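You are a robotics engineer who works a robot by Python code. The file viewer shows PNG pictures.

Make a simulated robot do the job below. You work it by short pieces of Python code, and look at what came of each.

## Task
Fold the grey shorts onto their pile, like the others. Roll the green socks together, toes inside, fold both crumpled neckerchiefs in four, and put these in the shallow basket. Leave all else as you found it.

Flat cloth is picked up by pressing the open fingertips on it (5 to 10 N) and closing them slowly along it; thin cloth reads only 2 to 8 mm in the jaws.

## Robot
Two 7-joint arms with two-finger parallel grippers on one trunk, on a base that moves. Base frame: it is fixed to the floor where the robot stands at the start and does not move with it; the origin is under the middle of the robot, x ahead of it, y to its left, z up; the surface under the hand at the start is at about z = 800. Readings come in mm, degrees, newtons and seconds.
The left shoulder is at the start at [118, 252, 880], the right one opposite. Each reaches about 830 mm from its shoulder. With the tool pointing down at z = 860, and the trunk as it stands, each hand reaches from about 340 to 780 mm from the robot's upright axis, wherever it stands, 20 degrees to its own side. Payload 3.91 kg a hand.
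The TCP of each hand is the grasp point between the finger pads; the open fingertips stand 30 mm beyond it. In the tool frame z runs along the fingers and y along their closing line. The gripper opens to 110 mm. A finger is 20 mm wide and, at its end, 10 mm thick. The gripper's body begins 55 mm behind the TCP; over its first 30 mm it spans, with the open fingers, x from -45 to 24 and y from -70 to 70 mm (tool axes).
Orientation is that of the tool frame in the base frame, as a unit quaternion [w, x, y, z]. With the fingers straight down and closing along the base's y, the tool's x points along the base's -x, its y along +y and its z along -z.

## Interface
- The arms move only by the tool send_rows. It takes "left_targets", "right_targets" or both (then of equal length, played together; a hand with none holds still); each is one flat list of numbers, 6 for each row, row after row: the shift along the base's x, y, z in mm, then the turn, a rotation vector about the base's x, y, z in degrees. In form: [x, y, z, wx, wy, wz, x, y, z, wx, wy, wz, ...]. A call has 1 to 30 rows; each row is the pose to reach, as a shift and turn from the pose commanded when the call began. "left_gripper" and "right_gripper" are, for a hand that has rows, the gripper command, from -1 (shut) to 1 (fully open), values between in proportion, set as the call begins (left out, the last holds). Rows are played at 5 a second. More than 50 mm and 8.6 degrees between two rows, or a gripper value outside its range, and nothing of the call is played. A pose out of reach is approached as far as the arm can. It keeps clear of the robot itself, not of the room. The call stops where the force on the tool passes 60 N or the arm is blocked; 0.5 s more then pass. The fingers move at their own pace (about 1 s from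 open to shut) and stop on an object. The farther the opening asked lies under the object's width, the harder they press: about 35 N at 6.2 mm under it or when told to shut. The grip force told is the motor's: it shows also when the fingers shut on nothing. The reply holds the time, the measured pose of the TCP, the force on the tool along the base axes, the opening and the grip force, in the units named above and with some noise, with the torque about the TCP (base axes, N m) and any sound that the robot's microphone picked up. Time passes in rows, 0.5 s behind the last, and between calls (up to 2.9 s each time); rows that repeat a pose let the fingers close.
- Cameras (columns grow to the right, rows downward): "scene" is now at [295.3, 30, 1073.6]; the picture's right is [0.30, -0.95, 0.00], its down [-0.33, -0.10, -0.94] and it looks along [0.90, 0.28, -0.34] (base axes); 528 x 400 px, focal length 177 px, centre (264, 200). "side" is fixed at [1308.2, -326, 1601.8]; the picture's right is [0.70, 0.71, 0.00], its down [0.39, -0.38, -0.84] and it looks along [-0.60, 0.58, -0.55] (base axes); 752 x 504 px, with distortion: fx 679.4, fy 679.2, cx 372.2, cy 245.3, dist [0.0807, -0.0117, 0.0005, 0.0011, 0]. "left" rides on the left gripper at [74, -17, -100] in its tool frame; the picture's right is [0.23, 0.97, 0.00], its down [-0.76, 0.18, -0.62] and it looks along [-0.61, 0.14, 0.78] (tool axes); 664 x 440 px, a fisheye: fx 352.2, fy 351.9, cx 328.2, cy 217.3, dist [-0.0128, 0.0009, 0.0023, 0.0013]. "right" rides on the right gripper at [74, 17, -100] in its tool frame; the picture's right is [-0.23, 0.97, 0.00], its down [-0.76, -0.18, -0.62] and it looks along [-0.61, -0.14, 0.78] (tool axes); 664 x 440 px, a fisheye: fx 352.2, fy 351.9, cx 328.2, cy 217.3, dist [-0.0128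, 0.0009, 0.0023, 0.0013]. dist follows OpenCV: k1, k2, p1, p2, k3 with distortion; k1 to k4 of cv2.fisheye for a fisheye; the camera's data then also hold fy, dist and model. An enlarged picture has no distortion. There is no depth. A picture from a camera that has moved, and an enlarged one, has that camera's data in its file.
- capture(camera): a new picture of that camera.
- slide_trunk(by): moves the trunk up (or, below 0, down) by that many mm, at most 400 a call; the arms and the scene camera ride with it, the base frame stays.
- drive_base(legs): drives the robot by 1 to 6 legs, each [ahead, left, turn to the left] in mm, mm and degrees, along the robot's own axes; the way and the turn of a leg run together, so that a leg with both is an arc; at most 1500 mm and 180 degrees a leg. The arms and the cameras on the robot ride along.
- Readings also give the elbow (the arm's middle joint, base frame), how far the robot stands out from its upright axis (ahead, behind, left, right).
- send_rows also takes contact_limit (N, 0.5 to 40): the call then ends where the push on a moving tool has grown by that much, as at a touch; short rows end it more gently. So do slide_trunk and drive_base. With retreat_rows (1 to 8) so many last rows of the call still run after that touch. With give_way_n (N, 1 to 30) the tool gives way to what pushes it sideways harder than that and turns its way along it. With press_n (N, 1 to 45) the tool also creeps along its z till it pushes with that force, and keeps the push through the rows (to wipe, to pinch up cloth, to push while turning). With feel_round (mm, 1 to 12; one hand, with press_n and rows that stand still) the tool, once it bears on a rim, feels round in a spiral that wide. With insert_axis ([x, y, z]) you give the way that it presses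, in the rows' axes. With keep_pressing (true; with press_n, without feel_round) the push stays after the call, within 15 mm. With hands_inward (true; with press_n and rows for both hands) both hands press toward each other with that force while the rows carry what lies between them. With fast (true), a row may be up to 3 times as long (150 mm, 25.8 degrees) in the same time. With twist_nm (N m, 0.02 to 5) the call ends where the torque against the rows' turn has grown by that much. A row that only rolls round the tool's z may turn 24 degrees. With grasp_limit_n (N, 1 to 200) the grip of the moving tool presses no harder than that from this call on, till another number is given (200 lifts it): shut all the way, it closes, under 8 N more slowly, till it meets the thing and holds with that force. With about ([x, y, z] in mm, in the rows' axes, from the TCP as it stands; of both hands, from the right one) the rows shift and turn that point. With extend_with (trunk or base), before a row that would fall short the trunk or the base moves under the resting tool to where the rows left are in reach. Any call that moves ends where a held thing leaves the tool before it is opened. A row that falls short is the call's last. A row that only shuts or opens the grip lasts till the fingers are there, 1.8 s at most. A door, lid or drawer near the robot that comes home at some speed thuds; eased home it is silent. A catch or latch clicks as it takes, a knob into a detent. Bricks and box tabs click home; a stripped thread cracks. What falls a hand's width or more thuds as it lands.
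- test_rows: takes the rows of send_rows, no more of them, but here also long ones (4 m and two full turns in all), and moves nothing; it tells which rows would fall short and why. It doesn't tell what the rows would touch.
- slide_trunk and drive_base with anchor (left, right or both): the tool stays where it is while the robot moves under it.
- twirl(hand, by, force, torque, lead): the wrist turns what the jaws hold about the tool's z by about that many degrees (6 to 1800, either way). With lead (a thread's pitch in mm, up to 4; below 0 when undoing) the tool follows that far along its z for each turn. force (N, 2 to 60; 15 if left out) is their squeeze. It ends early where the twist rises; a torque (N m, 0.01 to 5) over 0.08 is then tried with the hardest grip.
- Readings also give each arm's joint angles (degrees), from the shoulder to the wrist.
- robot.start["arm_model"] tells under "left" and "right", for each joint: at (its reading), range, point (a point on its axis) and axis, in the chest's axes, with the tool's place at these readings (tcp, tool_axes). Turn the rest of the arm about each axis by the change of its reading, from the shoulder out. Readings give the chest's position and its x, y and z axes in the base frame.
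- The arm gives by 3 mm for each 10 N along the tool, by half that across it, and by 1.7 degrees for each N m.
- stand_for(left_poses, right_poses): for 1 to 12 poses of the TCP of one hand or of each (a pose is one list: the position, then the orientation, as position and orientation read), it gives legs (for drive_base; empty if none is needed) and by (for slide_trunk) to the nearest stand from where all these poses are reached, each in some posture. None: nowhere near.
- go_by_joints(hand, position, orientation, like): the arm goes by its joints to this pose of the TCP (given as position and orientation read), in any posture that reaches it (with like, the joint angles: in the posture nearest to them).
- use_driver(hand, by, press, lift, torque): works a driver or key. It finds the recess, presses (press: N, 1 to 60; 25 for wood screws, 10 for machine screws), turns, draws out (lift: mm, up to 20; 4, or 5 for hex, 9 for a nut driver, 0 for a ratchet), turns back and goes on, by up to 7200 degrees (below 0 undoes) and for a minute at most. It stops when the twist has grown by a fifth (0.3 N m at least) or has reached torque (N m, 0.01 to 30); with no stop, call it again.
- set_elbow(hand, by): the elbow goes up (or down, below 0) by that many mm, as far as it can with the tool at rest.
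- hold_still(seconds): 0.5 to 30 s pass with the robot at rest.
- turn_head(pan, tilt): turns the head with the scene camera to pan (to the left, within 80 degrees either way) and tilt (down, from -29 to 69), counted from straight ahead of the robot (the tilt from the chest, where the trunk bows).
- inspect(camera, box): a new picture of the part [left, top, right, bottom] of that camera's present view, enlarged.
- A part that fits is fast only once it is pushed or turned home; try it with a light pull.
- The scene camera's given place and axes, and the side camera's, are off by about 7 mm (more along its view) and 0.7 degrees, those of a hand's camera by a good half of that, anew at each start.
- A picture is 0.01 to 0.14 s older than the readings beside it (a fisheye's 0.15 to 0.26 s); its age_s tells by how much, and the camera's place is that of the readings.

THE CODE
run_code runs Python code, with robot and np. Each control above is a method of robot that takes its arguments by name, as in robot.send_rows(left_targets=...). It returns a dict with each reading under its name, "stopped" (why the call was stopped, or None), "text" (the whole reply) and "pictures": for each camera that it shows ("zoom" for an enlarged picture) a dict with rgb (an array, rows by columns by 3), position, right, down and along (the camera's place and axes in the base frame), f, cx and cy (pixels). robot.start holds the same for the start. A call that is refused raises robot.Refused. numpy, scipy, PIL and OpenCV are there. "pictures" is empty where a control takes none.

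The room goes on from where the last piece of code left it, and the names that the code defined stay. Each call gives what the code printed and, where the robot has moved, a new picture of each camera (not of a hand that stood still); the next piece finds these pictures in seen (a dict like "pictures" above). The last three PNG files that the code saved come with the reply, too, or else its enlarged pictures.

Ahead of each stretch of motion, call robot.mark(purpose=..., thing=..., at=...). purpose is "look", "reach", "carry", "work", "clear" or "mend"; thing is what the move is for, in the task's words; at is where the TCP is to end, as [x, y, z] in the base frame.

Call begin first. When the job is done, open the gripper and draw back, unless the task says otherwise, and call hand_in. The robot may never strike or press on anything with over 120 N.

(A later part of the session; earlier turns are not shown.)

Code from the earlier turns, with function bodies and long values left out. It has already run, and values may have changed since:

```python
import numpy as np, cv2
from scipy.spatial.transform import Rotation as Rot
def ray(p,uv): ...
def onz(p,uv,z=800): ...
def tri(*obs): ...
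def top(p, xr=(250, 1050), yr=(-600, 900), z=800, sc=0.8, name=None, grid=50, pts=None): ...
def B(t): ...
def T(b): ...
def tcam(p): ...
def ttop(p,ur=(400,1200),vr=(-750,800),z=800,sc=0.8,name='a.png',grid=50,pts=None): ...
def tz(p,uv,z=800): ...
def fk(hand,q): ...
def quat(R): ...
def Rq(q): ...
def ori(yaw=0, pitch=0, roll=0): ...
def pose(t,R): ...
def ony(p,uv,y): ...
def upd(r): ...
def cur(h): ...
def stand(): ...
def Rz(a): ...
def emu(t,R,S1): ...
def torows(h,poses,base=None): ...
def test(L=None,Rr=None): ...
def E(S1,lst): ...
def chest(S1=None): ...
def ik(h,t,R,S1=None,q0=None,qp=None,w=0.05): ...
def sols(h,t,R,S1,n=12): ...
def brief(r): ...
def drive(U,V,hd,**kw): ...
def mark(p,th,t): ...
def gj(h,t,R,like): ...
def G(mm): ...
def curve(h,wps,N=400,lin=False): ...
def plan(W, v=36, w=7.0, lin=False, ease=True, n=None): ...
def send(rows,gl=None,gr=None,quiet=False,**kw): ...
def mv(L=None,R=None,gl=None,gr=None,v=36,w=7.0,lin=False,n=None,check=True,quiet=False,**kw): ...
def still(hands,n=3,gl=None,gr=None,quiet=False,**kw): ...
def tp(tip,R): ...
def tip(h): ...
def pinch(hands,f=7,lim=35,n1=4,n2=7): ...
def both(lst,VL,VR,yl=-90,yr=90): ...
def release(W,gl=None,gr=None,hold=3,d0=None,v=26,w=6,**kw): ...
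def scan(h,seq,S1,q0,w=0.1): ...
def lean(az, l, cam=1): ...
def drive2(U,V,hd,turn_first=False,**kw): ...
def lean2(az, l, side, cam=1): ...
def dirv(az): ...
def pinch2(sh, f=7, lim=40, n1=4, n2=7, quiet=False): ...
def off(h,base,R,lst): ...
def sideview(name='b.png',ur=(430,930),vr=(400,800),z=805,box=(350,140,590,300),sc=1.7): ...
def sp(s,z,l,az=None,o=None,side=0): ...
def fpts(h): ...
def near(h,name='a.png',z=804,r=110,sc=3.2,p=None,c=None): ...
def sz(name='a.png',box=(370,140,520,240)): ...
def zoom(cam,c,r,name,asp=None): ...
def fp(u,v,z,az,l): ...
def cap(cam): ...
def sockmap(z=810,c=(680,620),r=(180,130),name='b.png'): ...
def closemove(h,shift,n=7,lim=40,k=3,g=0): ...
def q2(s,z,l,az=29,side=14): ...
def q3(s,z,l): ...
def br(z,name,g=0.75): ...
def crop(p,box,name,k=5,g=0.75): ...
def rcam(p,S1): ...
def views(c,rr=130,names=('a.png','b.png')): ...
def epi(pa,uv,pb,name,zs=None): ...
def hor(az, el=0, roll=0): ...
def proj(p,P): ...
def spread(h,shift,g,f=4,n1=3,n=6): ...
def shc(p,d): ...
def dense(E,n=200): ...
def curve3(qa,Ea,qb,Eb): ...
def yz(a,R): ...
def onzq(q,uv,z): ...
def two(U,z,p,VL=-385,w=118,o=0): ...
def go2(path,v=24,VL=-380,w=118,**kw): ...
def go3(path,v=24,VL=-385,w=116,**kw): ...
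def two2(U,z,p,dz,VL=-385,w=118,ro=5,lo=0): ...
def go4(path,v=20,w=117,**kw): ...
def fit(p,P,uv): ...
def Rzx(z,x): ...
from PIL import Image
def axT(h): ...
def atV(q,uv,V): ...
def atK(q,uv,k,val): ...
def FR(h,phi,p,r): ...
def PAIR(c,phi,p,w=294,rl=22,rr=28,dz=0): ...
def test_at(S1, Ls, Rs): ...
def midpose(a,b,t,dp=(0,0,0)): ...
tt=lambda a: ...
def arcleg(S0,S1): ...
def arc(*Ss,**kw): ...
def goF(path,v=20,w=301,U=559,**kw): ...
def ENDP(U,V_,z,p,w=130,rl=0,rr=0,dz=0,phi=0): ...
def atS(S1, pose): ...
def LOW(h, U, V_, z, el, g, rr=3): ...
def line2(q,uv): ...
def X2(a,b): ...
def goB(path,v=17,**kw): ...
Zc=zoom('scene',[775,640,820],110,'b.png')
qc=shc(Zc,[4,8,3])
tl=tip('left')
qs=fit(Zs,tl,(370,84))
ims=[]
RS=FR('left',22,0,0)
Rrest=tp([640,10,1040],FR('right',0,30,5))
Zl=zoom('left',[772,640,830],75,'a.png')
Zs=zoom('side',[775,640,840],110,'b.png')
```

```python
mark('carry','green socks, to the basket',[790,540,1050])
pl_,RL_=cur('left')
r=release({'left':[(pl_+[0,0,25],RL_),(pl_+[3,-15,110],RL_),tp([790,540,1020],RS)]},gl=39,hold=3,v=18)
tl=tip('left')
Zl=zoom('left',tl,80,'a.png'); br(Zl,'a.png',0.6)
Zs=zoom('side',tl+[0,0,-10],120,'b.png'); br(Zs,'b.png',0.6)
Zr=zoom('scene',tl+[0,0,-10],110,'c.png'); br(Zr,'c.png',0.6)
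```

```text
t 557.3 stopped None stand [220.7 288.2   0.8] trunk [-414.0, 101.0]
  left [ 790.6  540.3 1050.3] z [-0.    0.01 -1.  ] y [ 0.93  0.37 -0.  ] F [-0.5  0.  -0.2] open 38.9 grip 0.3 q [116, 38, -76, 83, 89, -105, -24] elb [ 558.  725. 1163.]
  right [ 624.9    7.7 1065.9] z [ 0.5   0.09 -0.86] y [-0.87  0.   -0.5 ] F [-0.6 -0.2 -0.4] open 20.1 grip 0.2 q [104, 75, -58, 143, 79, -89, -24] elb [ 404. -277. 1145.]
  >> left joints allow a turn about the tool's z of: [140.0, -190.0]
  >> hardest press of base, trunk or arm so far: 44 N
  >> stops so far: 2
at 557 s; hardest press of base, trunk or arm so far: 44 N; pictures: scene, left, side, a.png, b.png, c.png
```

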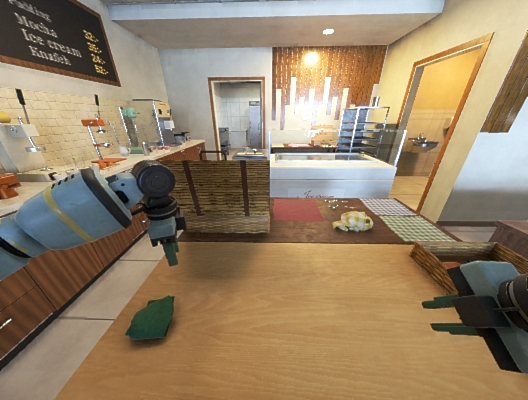

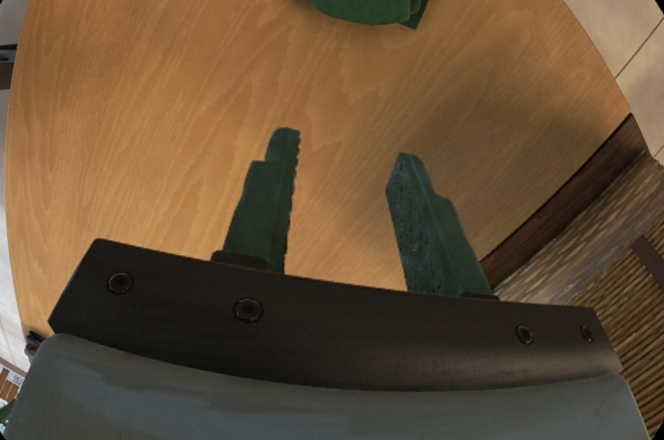

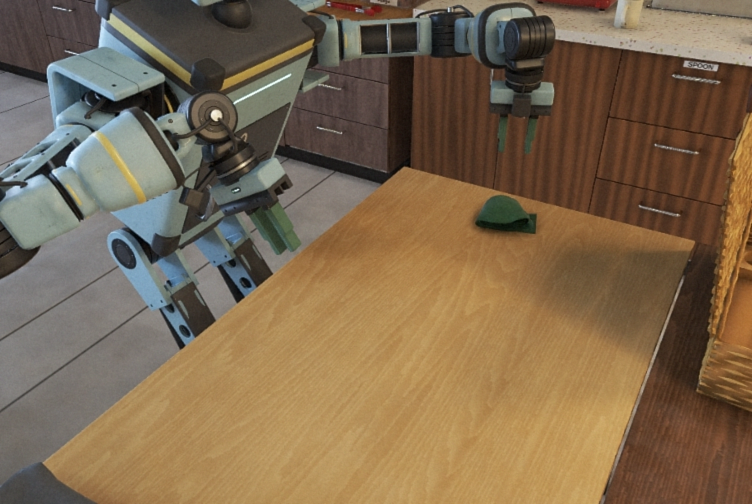

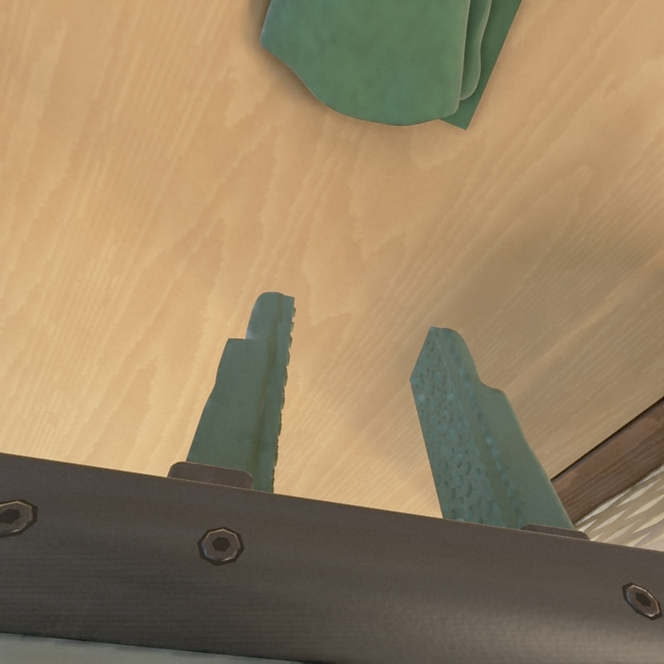

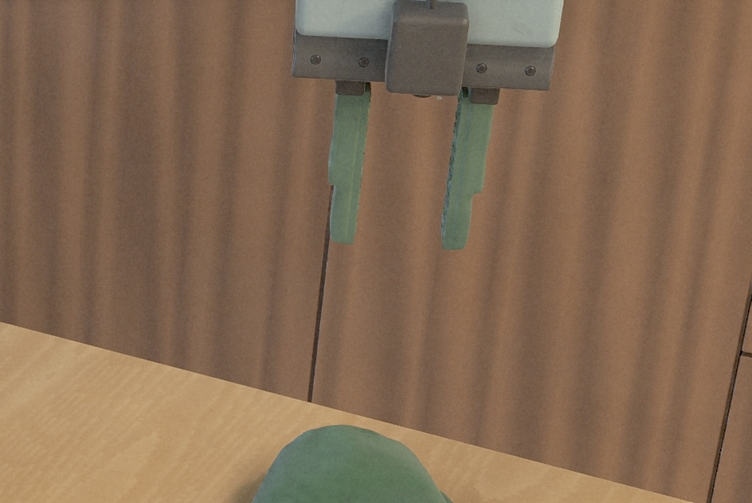

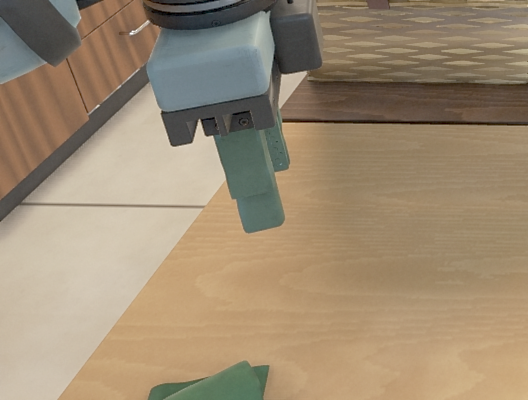

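```python
Zs=zoom('side',[765,640,820],100,'a.png'); Zc=zoom('scene',[765,640,820],100,'b.png')
br(Zs,'a.png',0.55); br(Zc,'b.png',0.55)
Zl=zoom('left',[790,610,820],100,'c.png'); br(Zl,'c.png',0.55)
print(r.get('text','')[-600:])
```

```text
]
right_ft_torque: [0.03, -0.08, 0.01]
right_opening: 20.1
right_grip_force: 0.2
right_joint angles: [103.5, 74.6, -58.1, 143.2, 79.0, -88.7, -24.1]
right_elbow: [462.1, -163.0, 1145.0]
left joints allow a turn about the tool's z of: [140.0, -190.0]
trunk travel left (down, up): [-414.0, 101.0]
robot x, y, heading: [138.6, 335.5, 15.8]
stands out: [630.0, 280.0, 510.0, 640.0]
chest position: [181.6, 345.8, 1160.8]
chest axes: [[0.8704, 0.2446, -0.4274], [-0.2705, 0.9627, 0.0], [0.4115, 0.1156, 0.9041]]
head pan, tilt: [0.5, 24.8]
hardest press of base, trunk or arm so far: 44 N
stops so far: 2
at 557 s; hardest press of base, trunk or arm so far: 44 N; pictures: a.png, b.png, c.png
```

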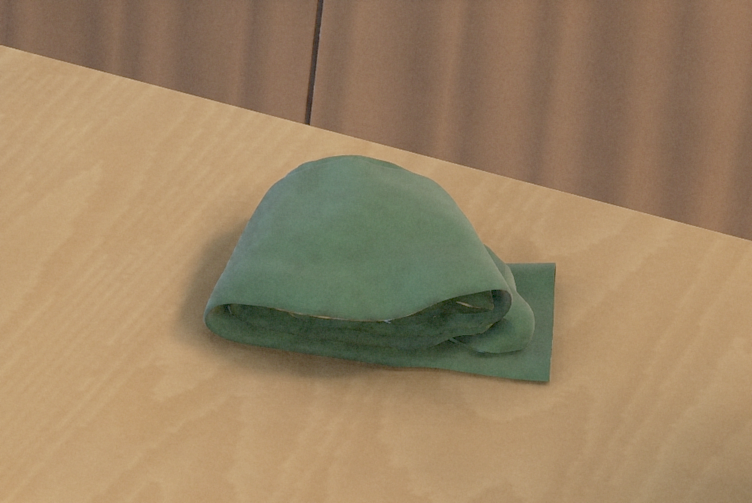

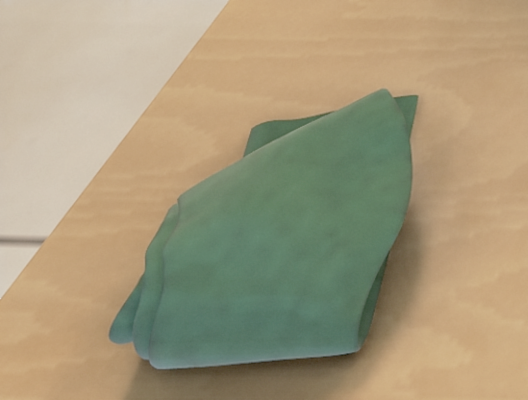

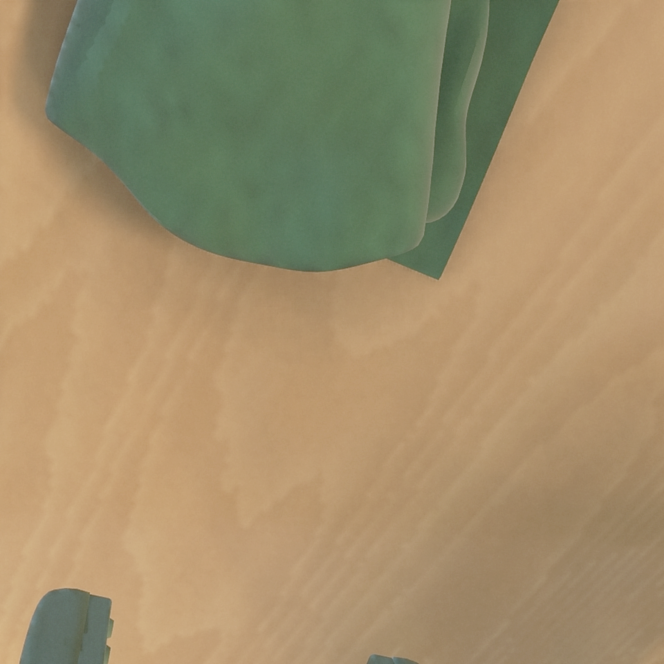

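```python
qs=shc(Zs,[-5.2,-0.7,1.9]); qc=shc(Zc,[4,8,3]); ql=tcam(Zl)
print('tail R',tri((qs,(550,381)),(qc,(418,95)),(ql,(440,279))))
print('tail L',tri((qs,(556,263)),(qc,(251,127))))
print('front R',tri((qs,(511,295)),(qc,(386,89)),(ql,(423,240))))
print('rear R',tri((qs,(205,318)),(qc,(358,350)),(ql,(47,117))))
print('mid R',tri((qs,(360,320)),(qc,(406,215)),(ql,(230,258))))
for nm,uv,zs in [('rear left',(160,367),(812,822,832)),('left tip',(112,338),(810,820,830)),('left top',(180,200),(825,840,855)),('front mid',(280,138),(830,840,850))]:
    print(nm,[np.round(atK(qc,uv,2,z_)).tolist() for z_ in zs])
for nm,uv,zs in [('far top',(350,156),(835,845,855)),('far rear',(270,195),(815,825,835)),('far front',(440,185),(825,835,845))]:
    print(nm,[np.round(atK(qs,uv,2,z_)).tolist() for z_ in zs])
ims=[]
for q_ in (Zs,Zc):
    ttop(q_,ur=(660,880),vr=(540,760),z=828,sc=3,name='t.png',grid=20)
    ims.append(np.array(Image.open('t.png').convert('RGB')))
Image.fromarray((255*(np.hstack(ims)/255.)**0.65).astype('uint8')).save('b.png')
```

```text
tail R (array([840.5, 614.7, 803.8]), [1.1, 0.9, 1.3])
tail L (array([815.2, 688.8, 810.8]), [0.4, 0.4])
front R (array([820.8, 616.7, 834.5]), [1.6, 2.0, 2.2])
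rear R (array([713.5, 577.8, 811.1]), [0.7, 0.7, 0.9])
mid R (array([772.8, 582.3, 822.3]), [4.0, 7.0, 6.1])
rear left [[704.0, 659.0, 812.0], [699.0, 653.0, 822.0], [694.0, 646.0, 832.0]]
left tip [[716.0, 690.0, 810.0], [711.0, 683.0, 820.0], [706.0, 676.0, 830.0]]
left top [[768.0, 690.0, 825.0], [759.0, 679.0, 840.0], [749.0, 668.0, 855.0]]
front mid [[797.0, 657.0, 830.0], [790.0, 650.0, 840.0], [783.0, 644.0, 850.0]]
far top [[727.0, 686.0, 835.0], [733.0, 669.0, 845.0], [739.0, 651.0, 855.0]]
far rear [[700.0, 674.0, 815.0], [706.0, 657.0, 825.0], [712.0, 640.0, 835.0]]
far front [[761.0, 699.0, 825.0], [766.0, 682.0, 835.0], [772.0, 665.0, 845.0]]
at 557 s; hardest press of base, trunk or arm so far: 44 N; pictures: t.png, b.png
```

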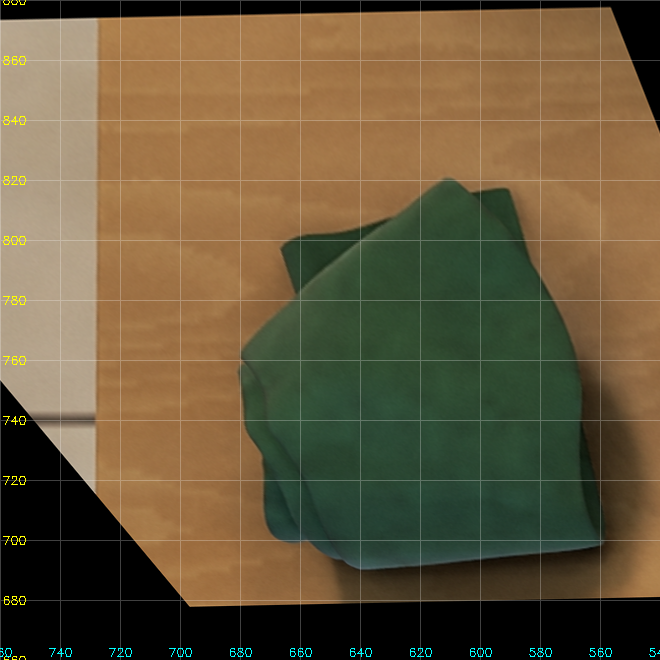

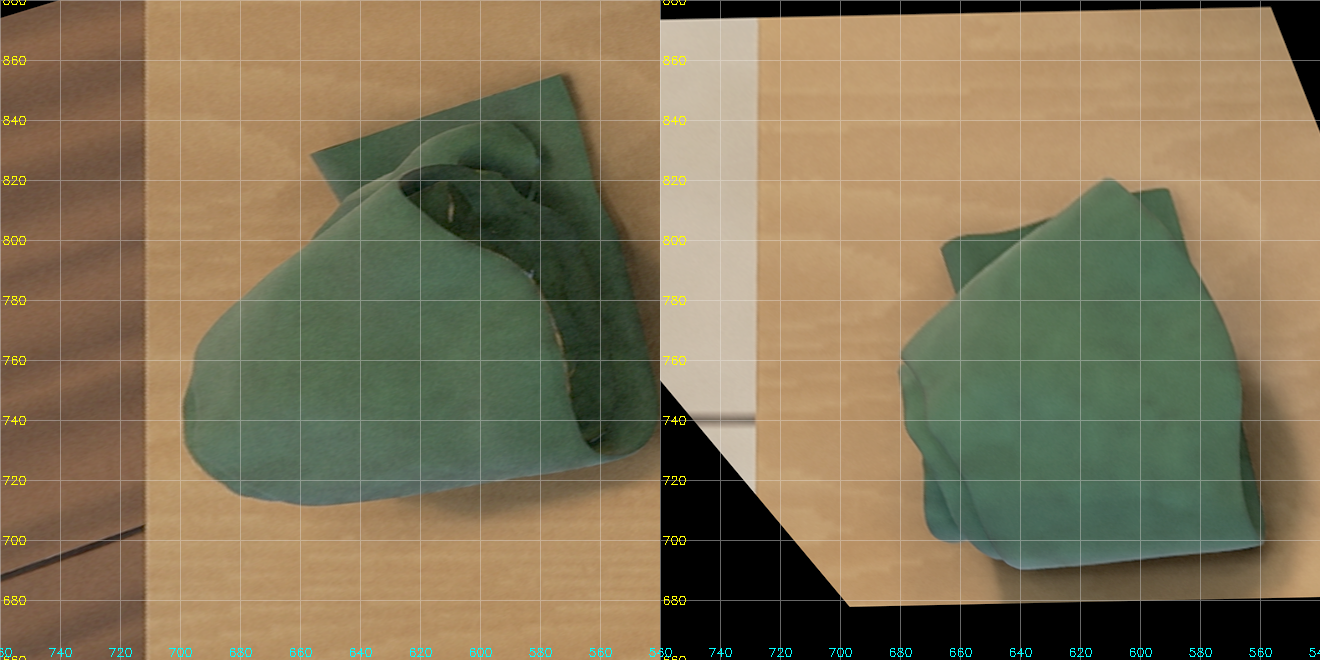

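```python
RS=FR('left',25,0,0)
mark('mend','green socks, rolled',[748,635,905])
r=mv(L=[tp([760,610,940],RS),tp([748,635,875],RS)],gl=110,v=26,grasp_limit_n=200)
Zl=zoom('left',[752,636,825],85,'a.png'); br(Zl,'a.png',0.6)
Zs=zoom('side',[755,640,835],100,'b.png'); br(Zs,'b.png',0.6)
ttop(cap('left'),ur=(660,880),vr=(540,760),z=825,sc=3,name='c.png',grid=20)
im=Image.open('c.png').convert('RGB'); from PIL import ImageDraw
d_=ImageDraw.Draw(im); pl_=cur('left')[0]; AL_=axT('left')
for sy in (1,-1):
    P_=[pl_+AL_@[sx,sy*yy,30] for sx,yy in [(10,55),(-10,55),(-10,65),(10,65),(10,55)]]
    d_.line([((760-p_[1])*3,(880-p_[0])*3) for p_ in P_],fill=(255,0,0),width=2)
Image.fromarray((255*(np.array(im)/255.)**0.65).astype('uint8')).save('c.png')
```

```text
t 559.6 stopped None stand [220.7 288.2   0.8] trunk [-414.0, 101.0]
  left [747.9 634.5 904.8] z [ 0.01  0.   -1.  ] y [0.91 0.42 0.01] F [-0.4  0.   0. ] open 109.9 grip 0.1 q [101, 55, -80, 94, 82, -89, -28] elb [ 485.  799. 1103.]
  right [ 624.9    7.7 1066.1] z [ 0.5   0.09 -0.86] y [-0.87  0.   -0.5 ] F [-0.3 -0.1 -0.5] open 20.1 grip 0.0 q [104, 74, -58, 143, 79, -89, -24] elb [ 404. -277. 1144.]
  >> left joints allow a turn about the tool's z of: [140.0, -200.0]
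  >> hardest press of base, trunk or arm so far: 44 N
  >> stops so far: 2
at 560 s; hardest press of base, trunk or arm so far: 44 N; pictures: scene, left, side, a.png, b.png, c.png
```

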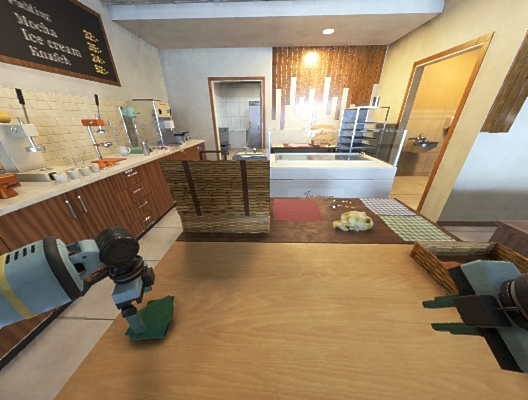

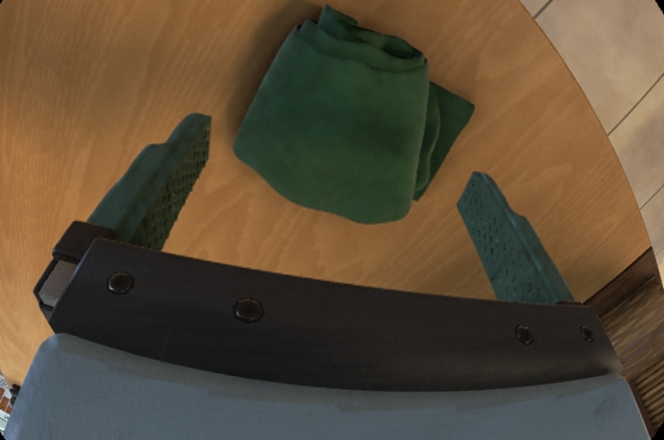

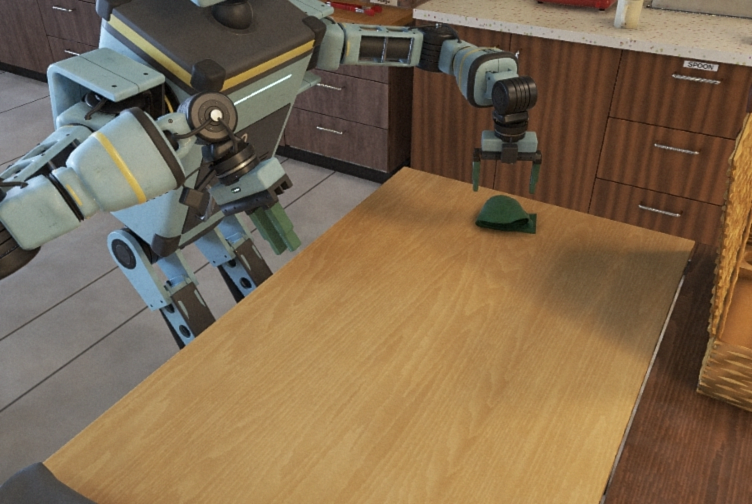

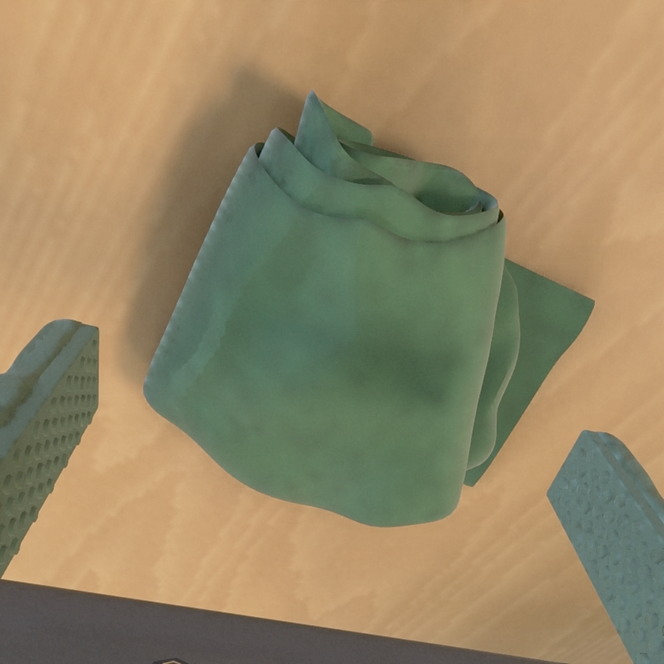

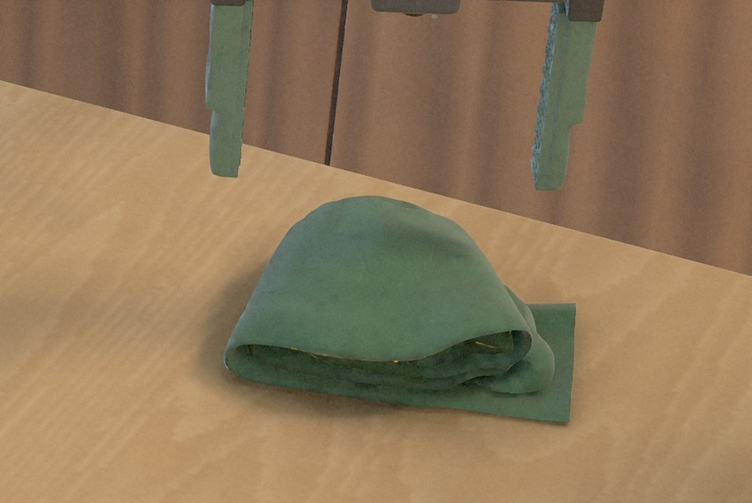

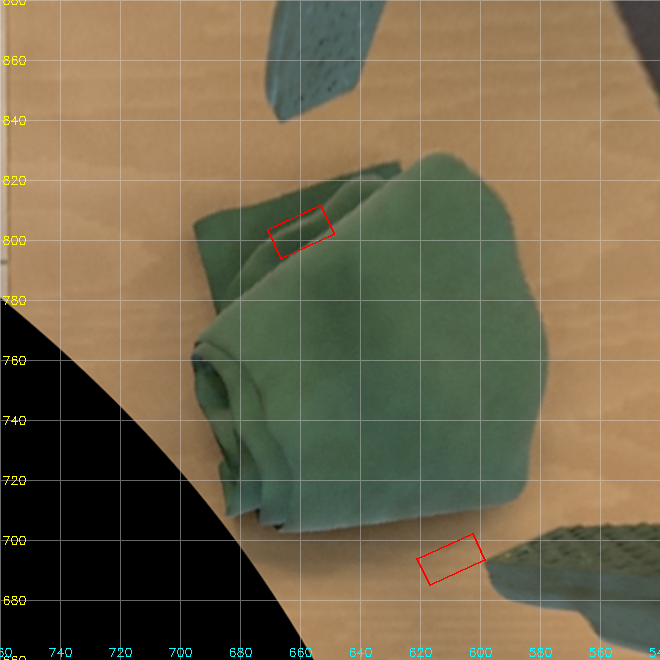

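```python
c0=np.array([751,638,812.]); fw=np.array([np.cos(np.radians(25)),np.sin(np.radians(25)),0])
mark('mend','green socks, rolled',c0+fw*28+[0,0,30])
r=mv(L=[tp(c0+[0,0,35],RS),tp(c0,RS)],v=16,quiet=True)
t0=r['time'] if 'time' in r else None
pl_,RL_=cur('left')
n_=16
r=send({'left':[(pl_+fw*28*min(1,(i+1)/(n_-1)),RL_) for i in range(n_)]},gl=0,grasp_limit_n=7)
Zl=zoom('left',tip('left')+[0,0,15],75,'a.png'); br(Zl,'a.png',0.6)
Zs=zoom('side',[775,640,840],100,'b.png'); br(Zs,'b.png',0.6)
```

```text
t 564.8 stopped None stand [220.7 288.2   0.8] trunk [-414.0, 101.0]
  left [776.4 650.  841.8] z [-0. -0. -1.] y [ 0.9   0.43 -0.  ] F [-0.8 -0.1  0.2] open 56.4 grip 0.0 q [96, 50, -80, 82, 78, -83, -34] elb [ 500.  779. 1076.]
  right [ 624.9    7.6 1066. ] z [ 0.5   0.09 -0.86] y [-0.87  0.   -0.5 ] F [-0.6 -0.3 -0.5] open 20.1 grip 0.1 q [104, 74, -58, 143, 79, -89, -24] elb [ 404. -277. 1144.]
  >> left joints allow a turn about the tool's z of: [130.0, -210.0]
  >> hardest press of base, trunk or arm so far: 44 N
  >> stops so far: 2
at 565 s; hardest press of base, trunk or arm so far: 44 N; pictures: scene, left, side, a.png, b.png
```

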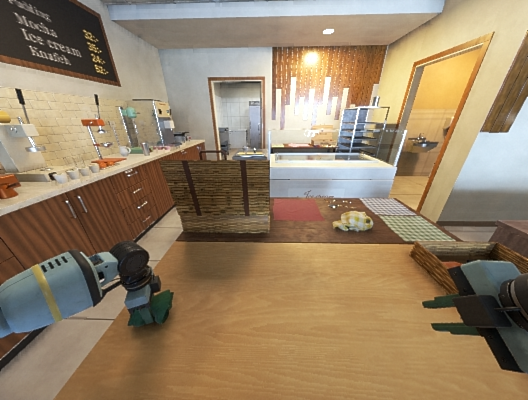

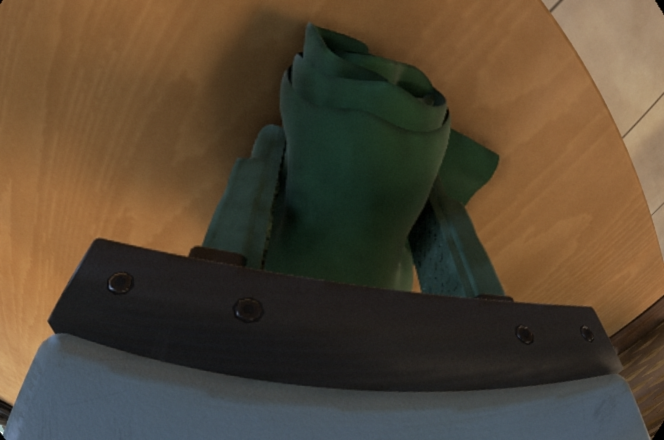

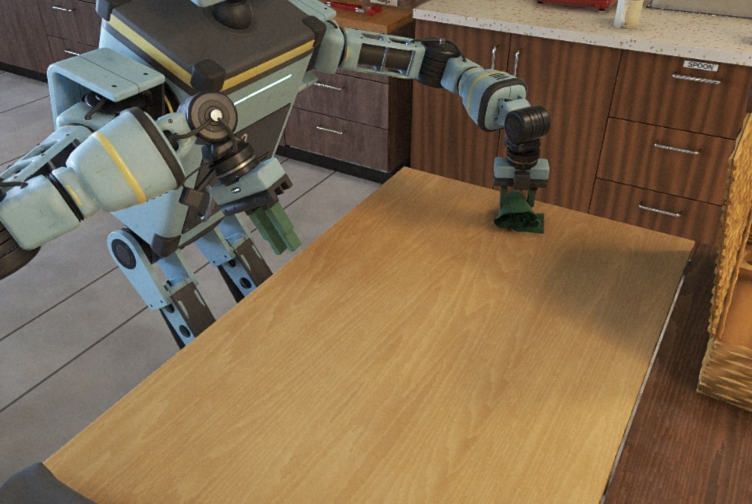

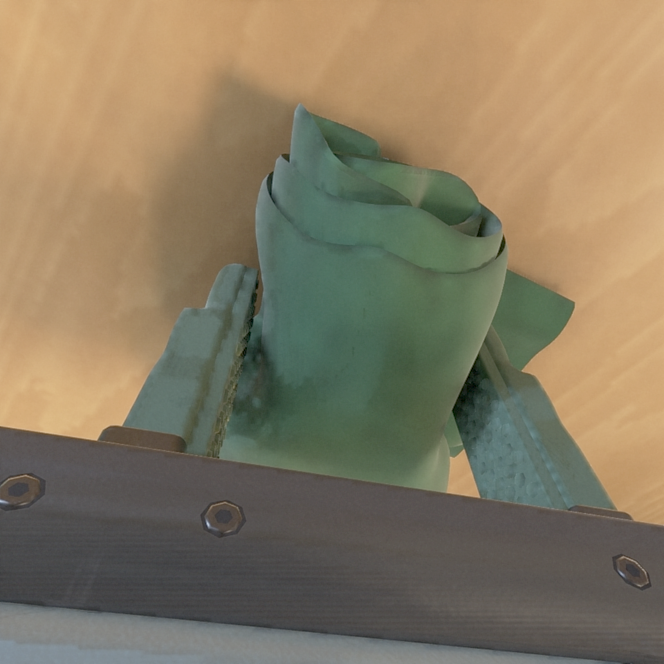

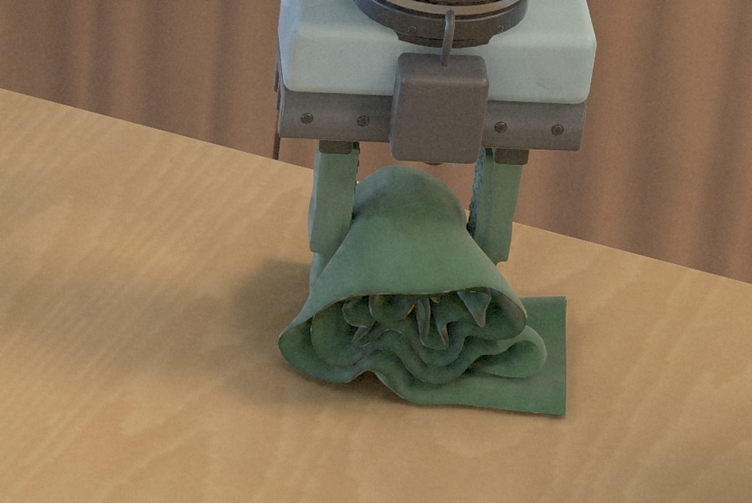

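```python
r=still(['left'],n=3,gl=0,grasp_limit_n=22)
Zl=zoom('left',tip('left')+[0,0,15],75,'a.png'); br(Zl,'a.png',0.6)
Zs=zoom('side',[775,640,840],100,'b.png'); br(Zs,'b.png',0.6)
Zc=zoom('scene',[775,640,830],100,'c.png'); br(Zc,'c.png',0.6)
```

```text
t 568.4 stopped None stand [220.7 288.2   0.8] trunk [-414.0, 101.0]
  left [776.1 649.7 842.3] z [-0.01 -0.   -1.  ] y [ 0.91  0.42 -0.01] F [-1.1 -0.1  1.8] open 21.4 grip 14.3 q [96, 50, -80, 82, 78, -83, -34] elb [ 501.  779. 1076.]
  right [ 624.7    7.6 1066. ] z [ 0.5   0.09 -0.86] y [-0.87  0.   -0.5 ] F [-0.4 -0.2 -0.6] open 20.1 grip 0.0 q [104, 74, -58, 143, 79, -89, -24] elb [ 404. -277. 1144.]
  >> left joints allow a turn about the tool's z of: [130.0, -210.0]
  >> hardest press of base, trunk or arm so far: 44 N
  >> stops so far: 2
at 570 s; hardest press of base, trunk or arm so far: 44 N; pictures: scene, left, side, a.png, b.png, c.png
```

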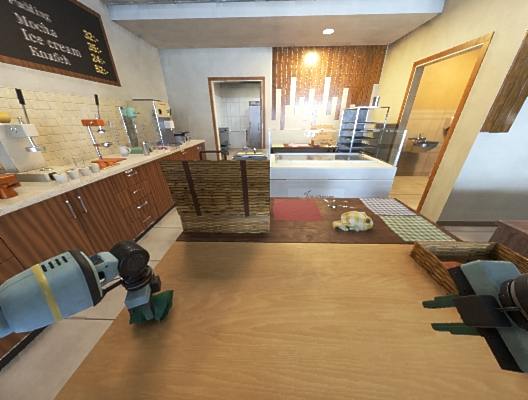

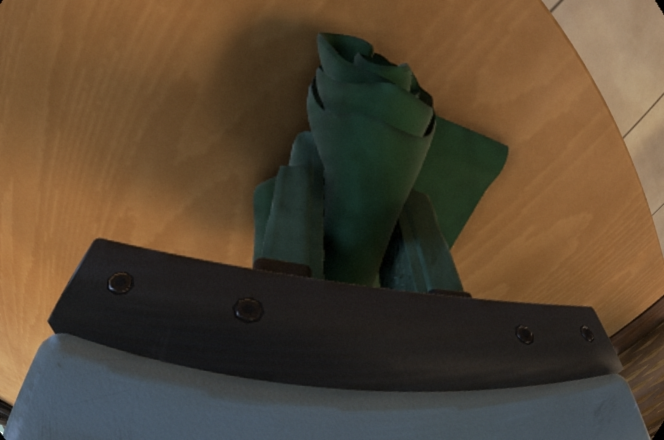

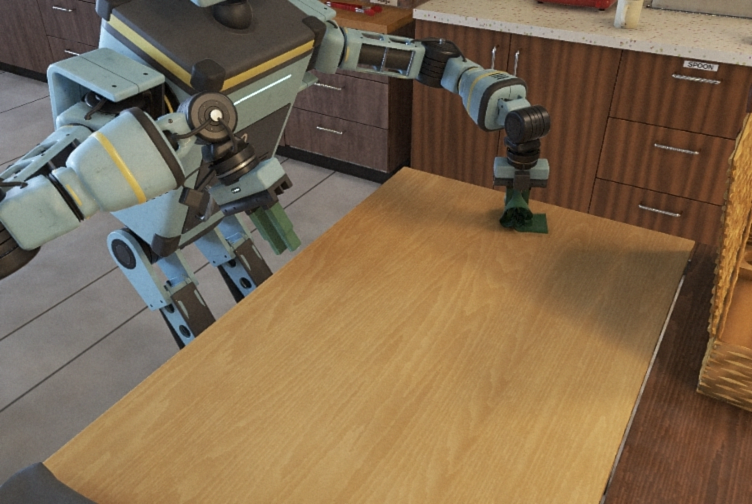

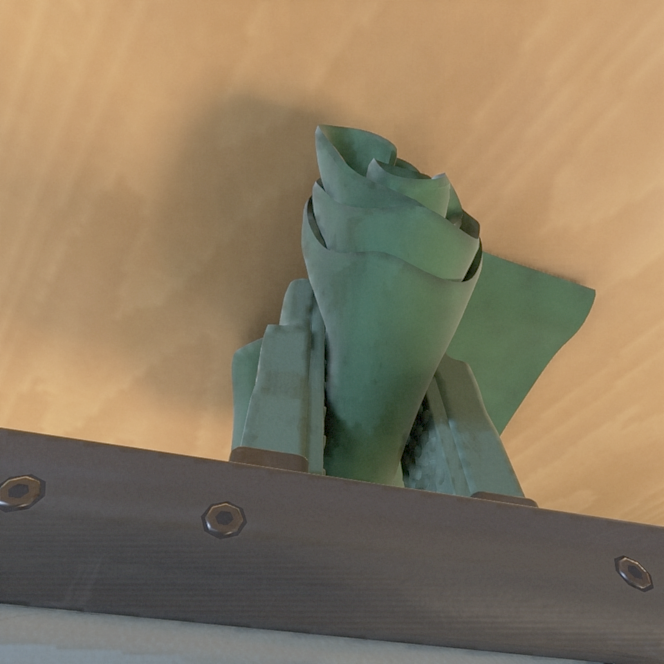

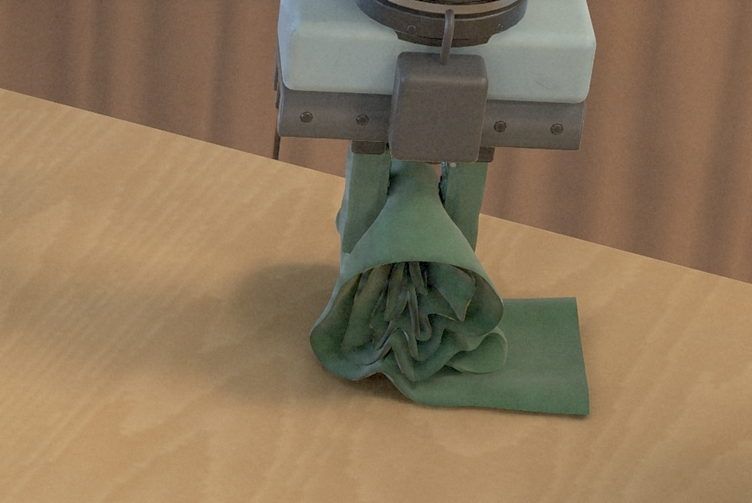

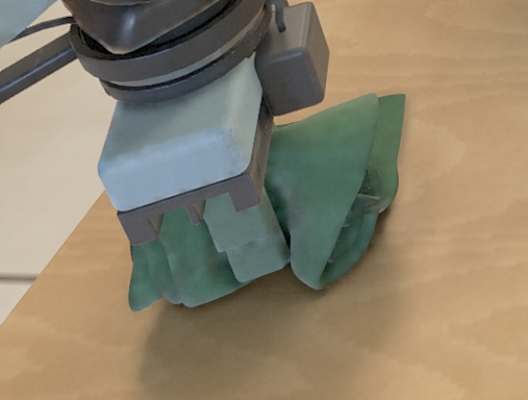

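```python
mark('carry','green socks, to the basket',[795,570,1050])
pl_,RL_=cur('left')
r=mv(L=[(pl_+[6,3,40],RL_),(pl_+[15,-5,120],RL_),tp([795,570,1020],RS)],gl=0,v=16)
tl=tip('left')
Zl=zoom('left',tl,80,'a.png'); br(Zl,'a.png',0.6)
Zs=zoom('side',tl+[0,0,-10],120,'b.png'); br(Zs,'b.png',0.6)
Zc=zoom('scene',tl+[0,0,-10],110,'c.png'); br(Zc,'c.png',0.6)
```

```text
t 573.5 stopped None stand [220.7 288.2   0.8] trunk [-414.0, 101.0]
  left [ 795.5  569.8 1049.7] z [ 0. -0. -1.] y [0.91 0.42 0.  ] F [-0.3  0.1 -0.6] open 20.1 grip 19.4 q [116, 41, -76, 82, 89, -105, -25] elb [ 549.  738. 1162.]
  right [ 624.8    7.5 1065.9] z [ 0.5   0.09 -0.86] y [-0.87  0.   -0.5 ] F [-0.6 -0.  -0.6] open 20.1 grip 0.0 q [104, 74, -58, 143, 79, -89, -24] elb [ 405. -277. 1143.]
  >> left joints allow a turn about the tool's z of: [140.0, -190.0]
  >> hardest press of base, trunk or arm so far: 44 N
  >> stops so far: 2
at 575 s; hardest press of base, trunk or arm so far: 44 N; pictures: scene, left, side, a.png, b.png, c.png
```

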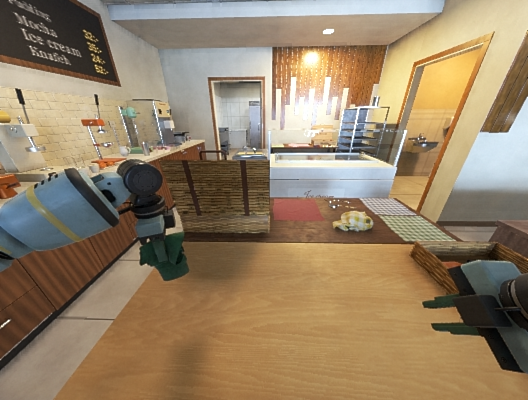

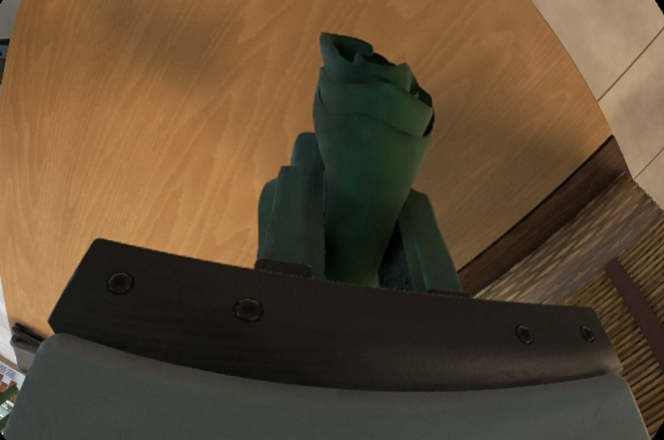

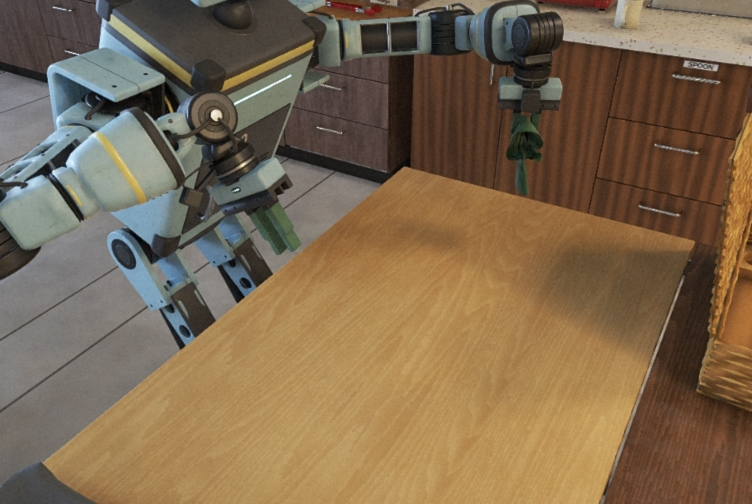

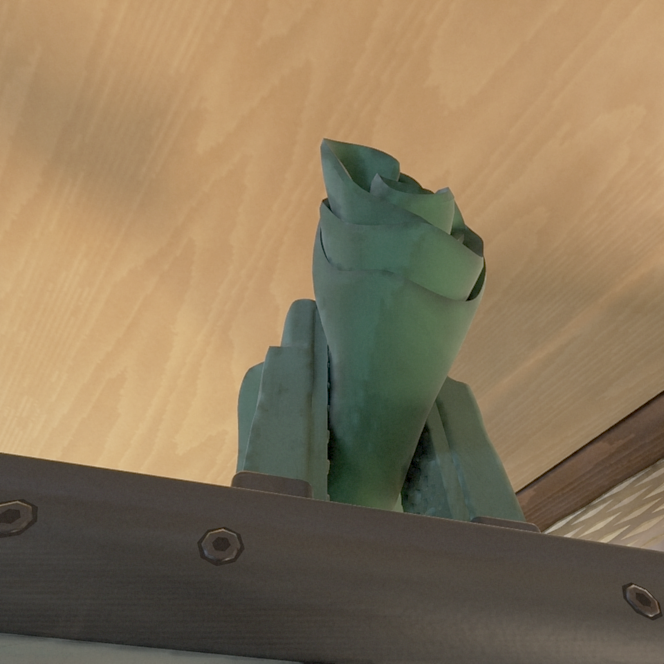

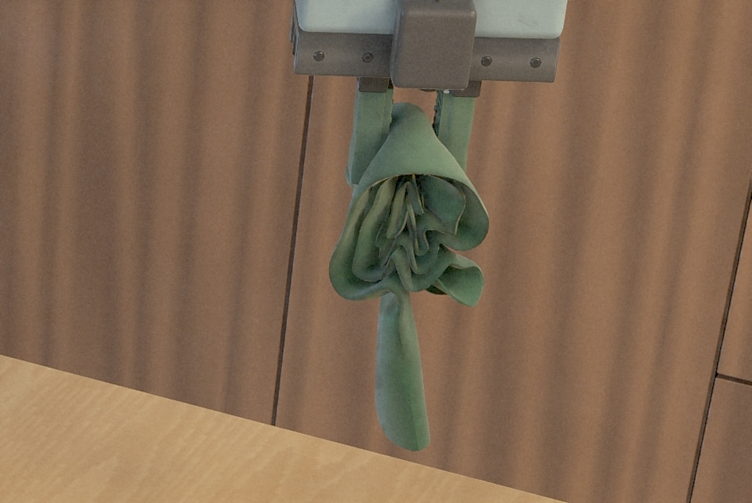

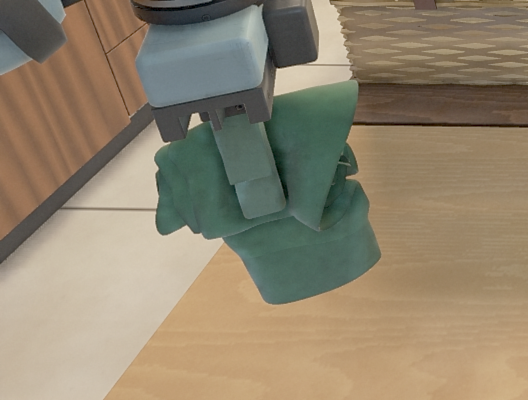

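```python
def RSK(th,az=180):
    f_=np.array([np.cos(np.radians(az)),np.sin(np.radians(az)),0]); x_=np.array([-f_[1],f_[0],0])
    return Rzx(-np.sin(np.radians(th))*f_+np.cos(np.radians(th))*np.array([0,0,-1.]),x_)
print(np.abs(RSK(0,25)-RS).max())
Lp=[tp([815,540,1020],RSK(8,80)),tp([855,495,1008],RSK(28,135)),tp([905,366,995],RSK(52,180))]
print(test(Lp,None))
S3=(228,-480,0)
Lq=[tp([915,-412,995],RSK(52)),tp([925,-412,905],RSK(52)),tp([992,-412,838],RSK(52)),tp([930,-412,900],RSK(52))]
S0=stand(); Rz_=Rot.from_euler('z',S0[2]-S3[2],degrees=True).as_matrix()
print(test(Lp+[atS(S3,a) for a in Lq],None))
```

```text
0.0
every row is in reach
every row is in reach
at 577 s; hardest press of base, trunk or arm so far: 44 N; pictures: scene, side
```

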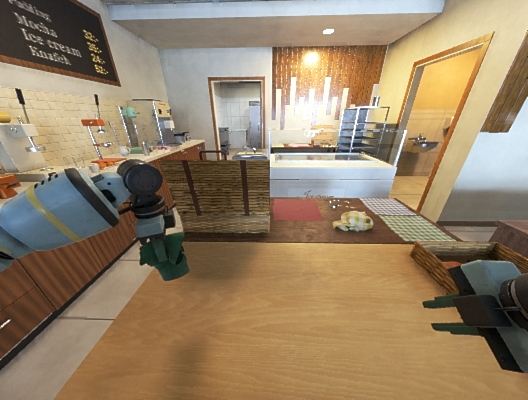

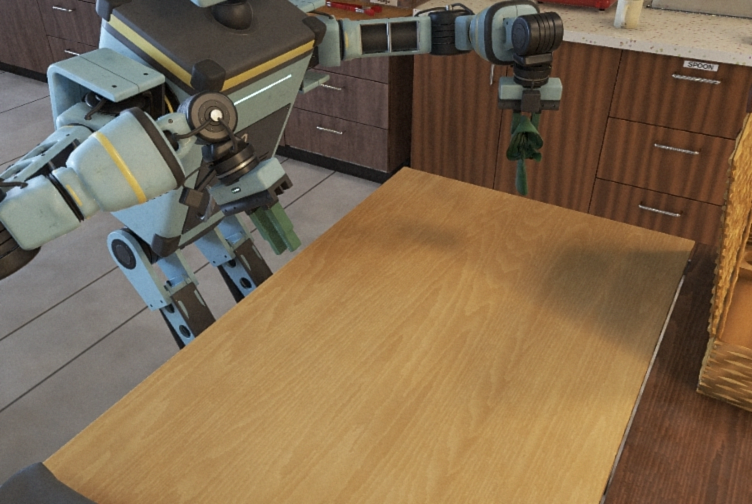

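```python
mark('carry','green socks, to the basket',Lp[-1][0])
r=mv(L=Lp,gl=0,v=26,w=7.5)
tl=tip('left'); print(tl)
Zl=zoom('left',tl,80,'a.png'); br(Zl,'a.png',0.6)
Zs=zoom('side',tl+[0,0,-10],110,'b.png'); br(Zs,'b.png',0.6)
Zr=zoom('right',tl+[0,0,-10],110,'c.png'); br(Zr,'c.png',0.6)
```

```text
t 582.0 stopped None stand [220.7 288.2   0.8] trunk [-414.0, 101.0]
  left [ 880.8  366.2 1013.4] z [ 0.79  0.   -0.61] y [-0.61 -0.   -0.79] F [-0.1 -0.3 -0.8] open 17.5 grip 19.2 q [102, 21, -75, 93, 29, -80, 158] elb [ 592.  637. 1081.]
  right [ 624.9    7.8 1065.9] z [ 0.5   0.09 -0.86] y [-0.87  0.   -0.5 ] F [-0.2 -0.  -0.3] open 20.1 grip 0.1 q [104, 74, -58, 143, 79, -89, -24] elb [ 404. -277. 1144.]
  >> left joints allow a turn about the tool's z of: [360.0, -70.0]
  >> hardest press of base, trunk or arm so far: 44 N
  >> stops so far: 2
[904.46920894 366.28503241 994.97380305]
at 583 s; hardest press of base, trunk or arm so far: 44 N; pictures: scene, left, side, a.png, b.png, c.png
```

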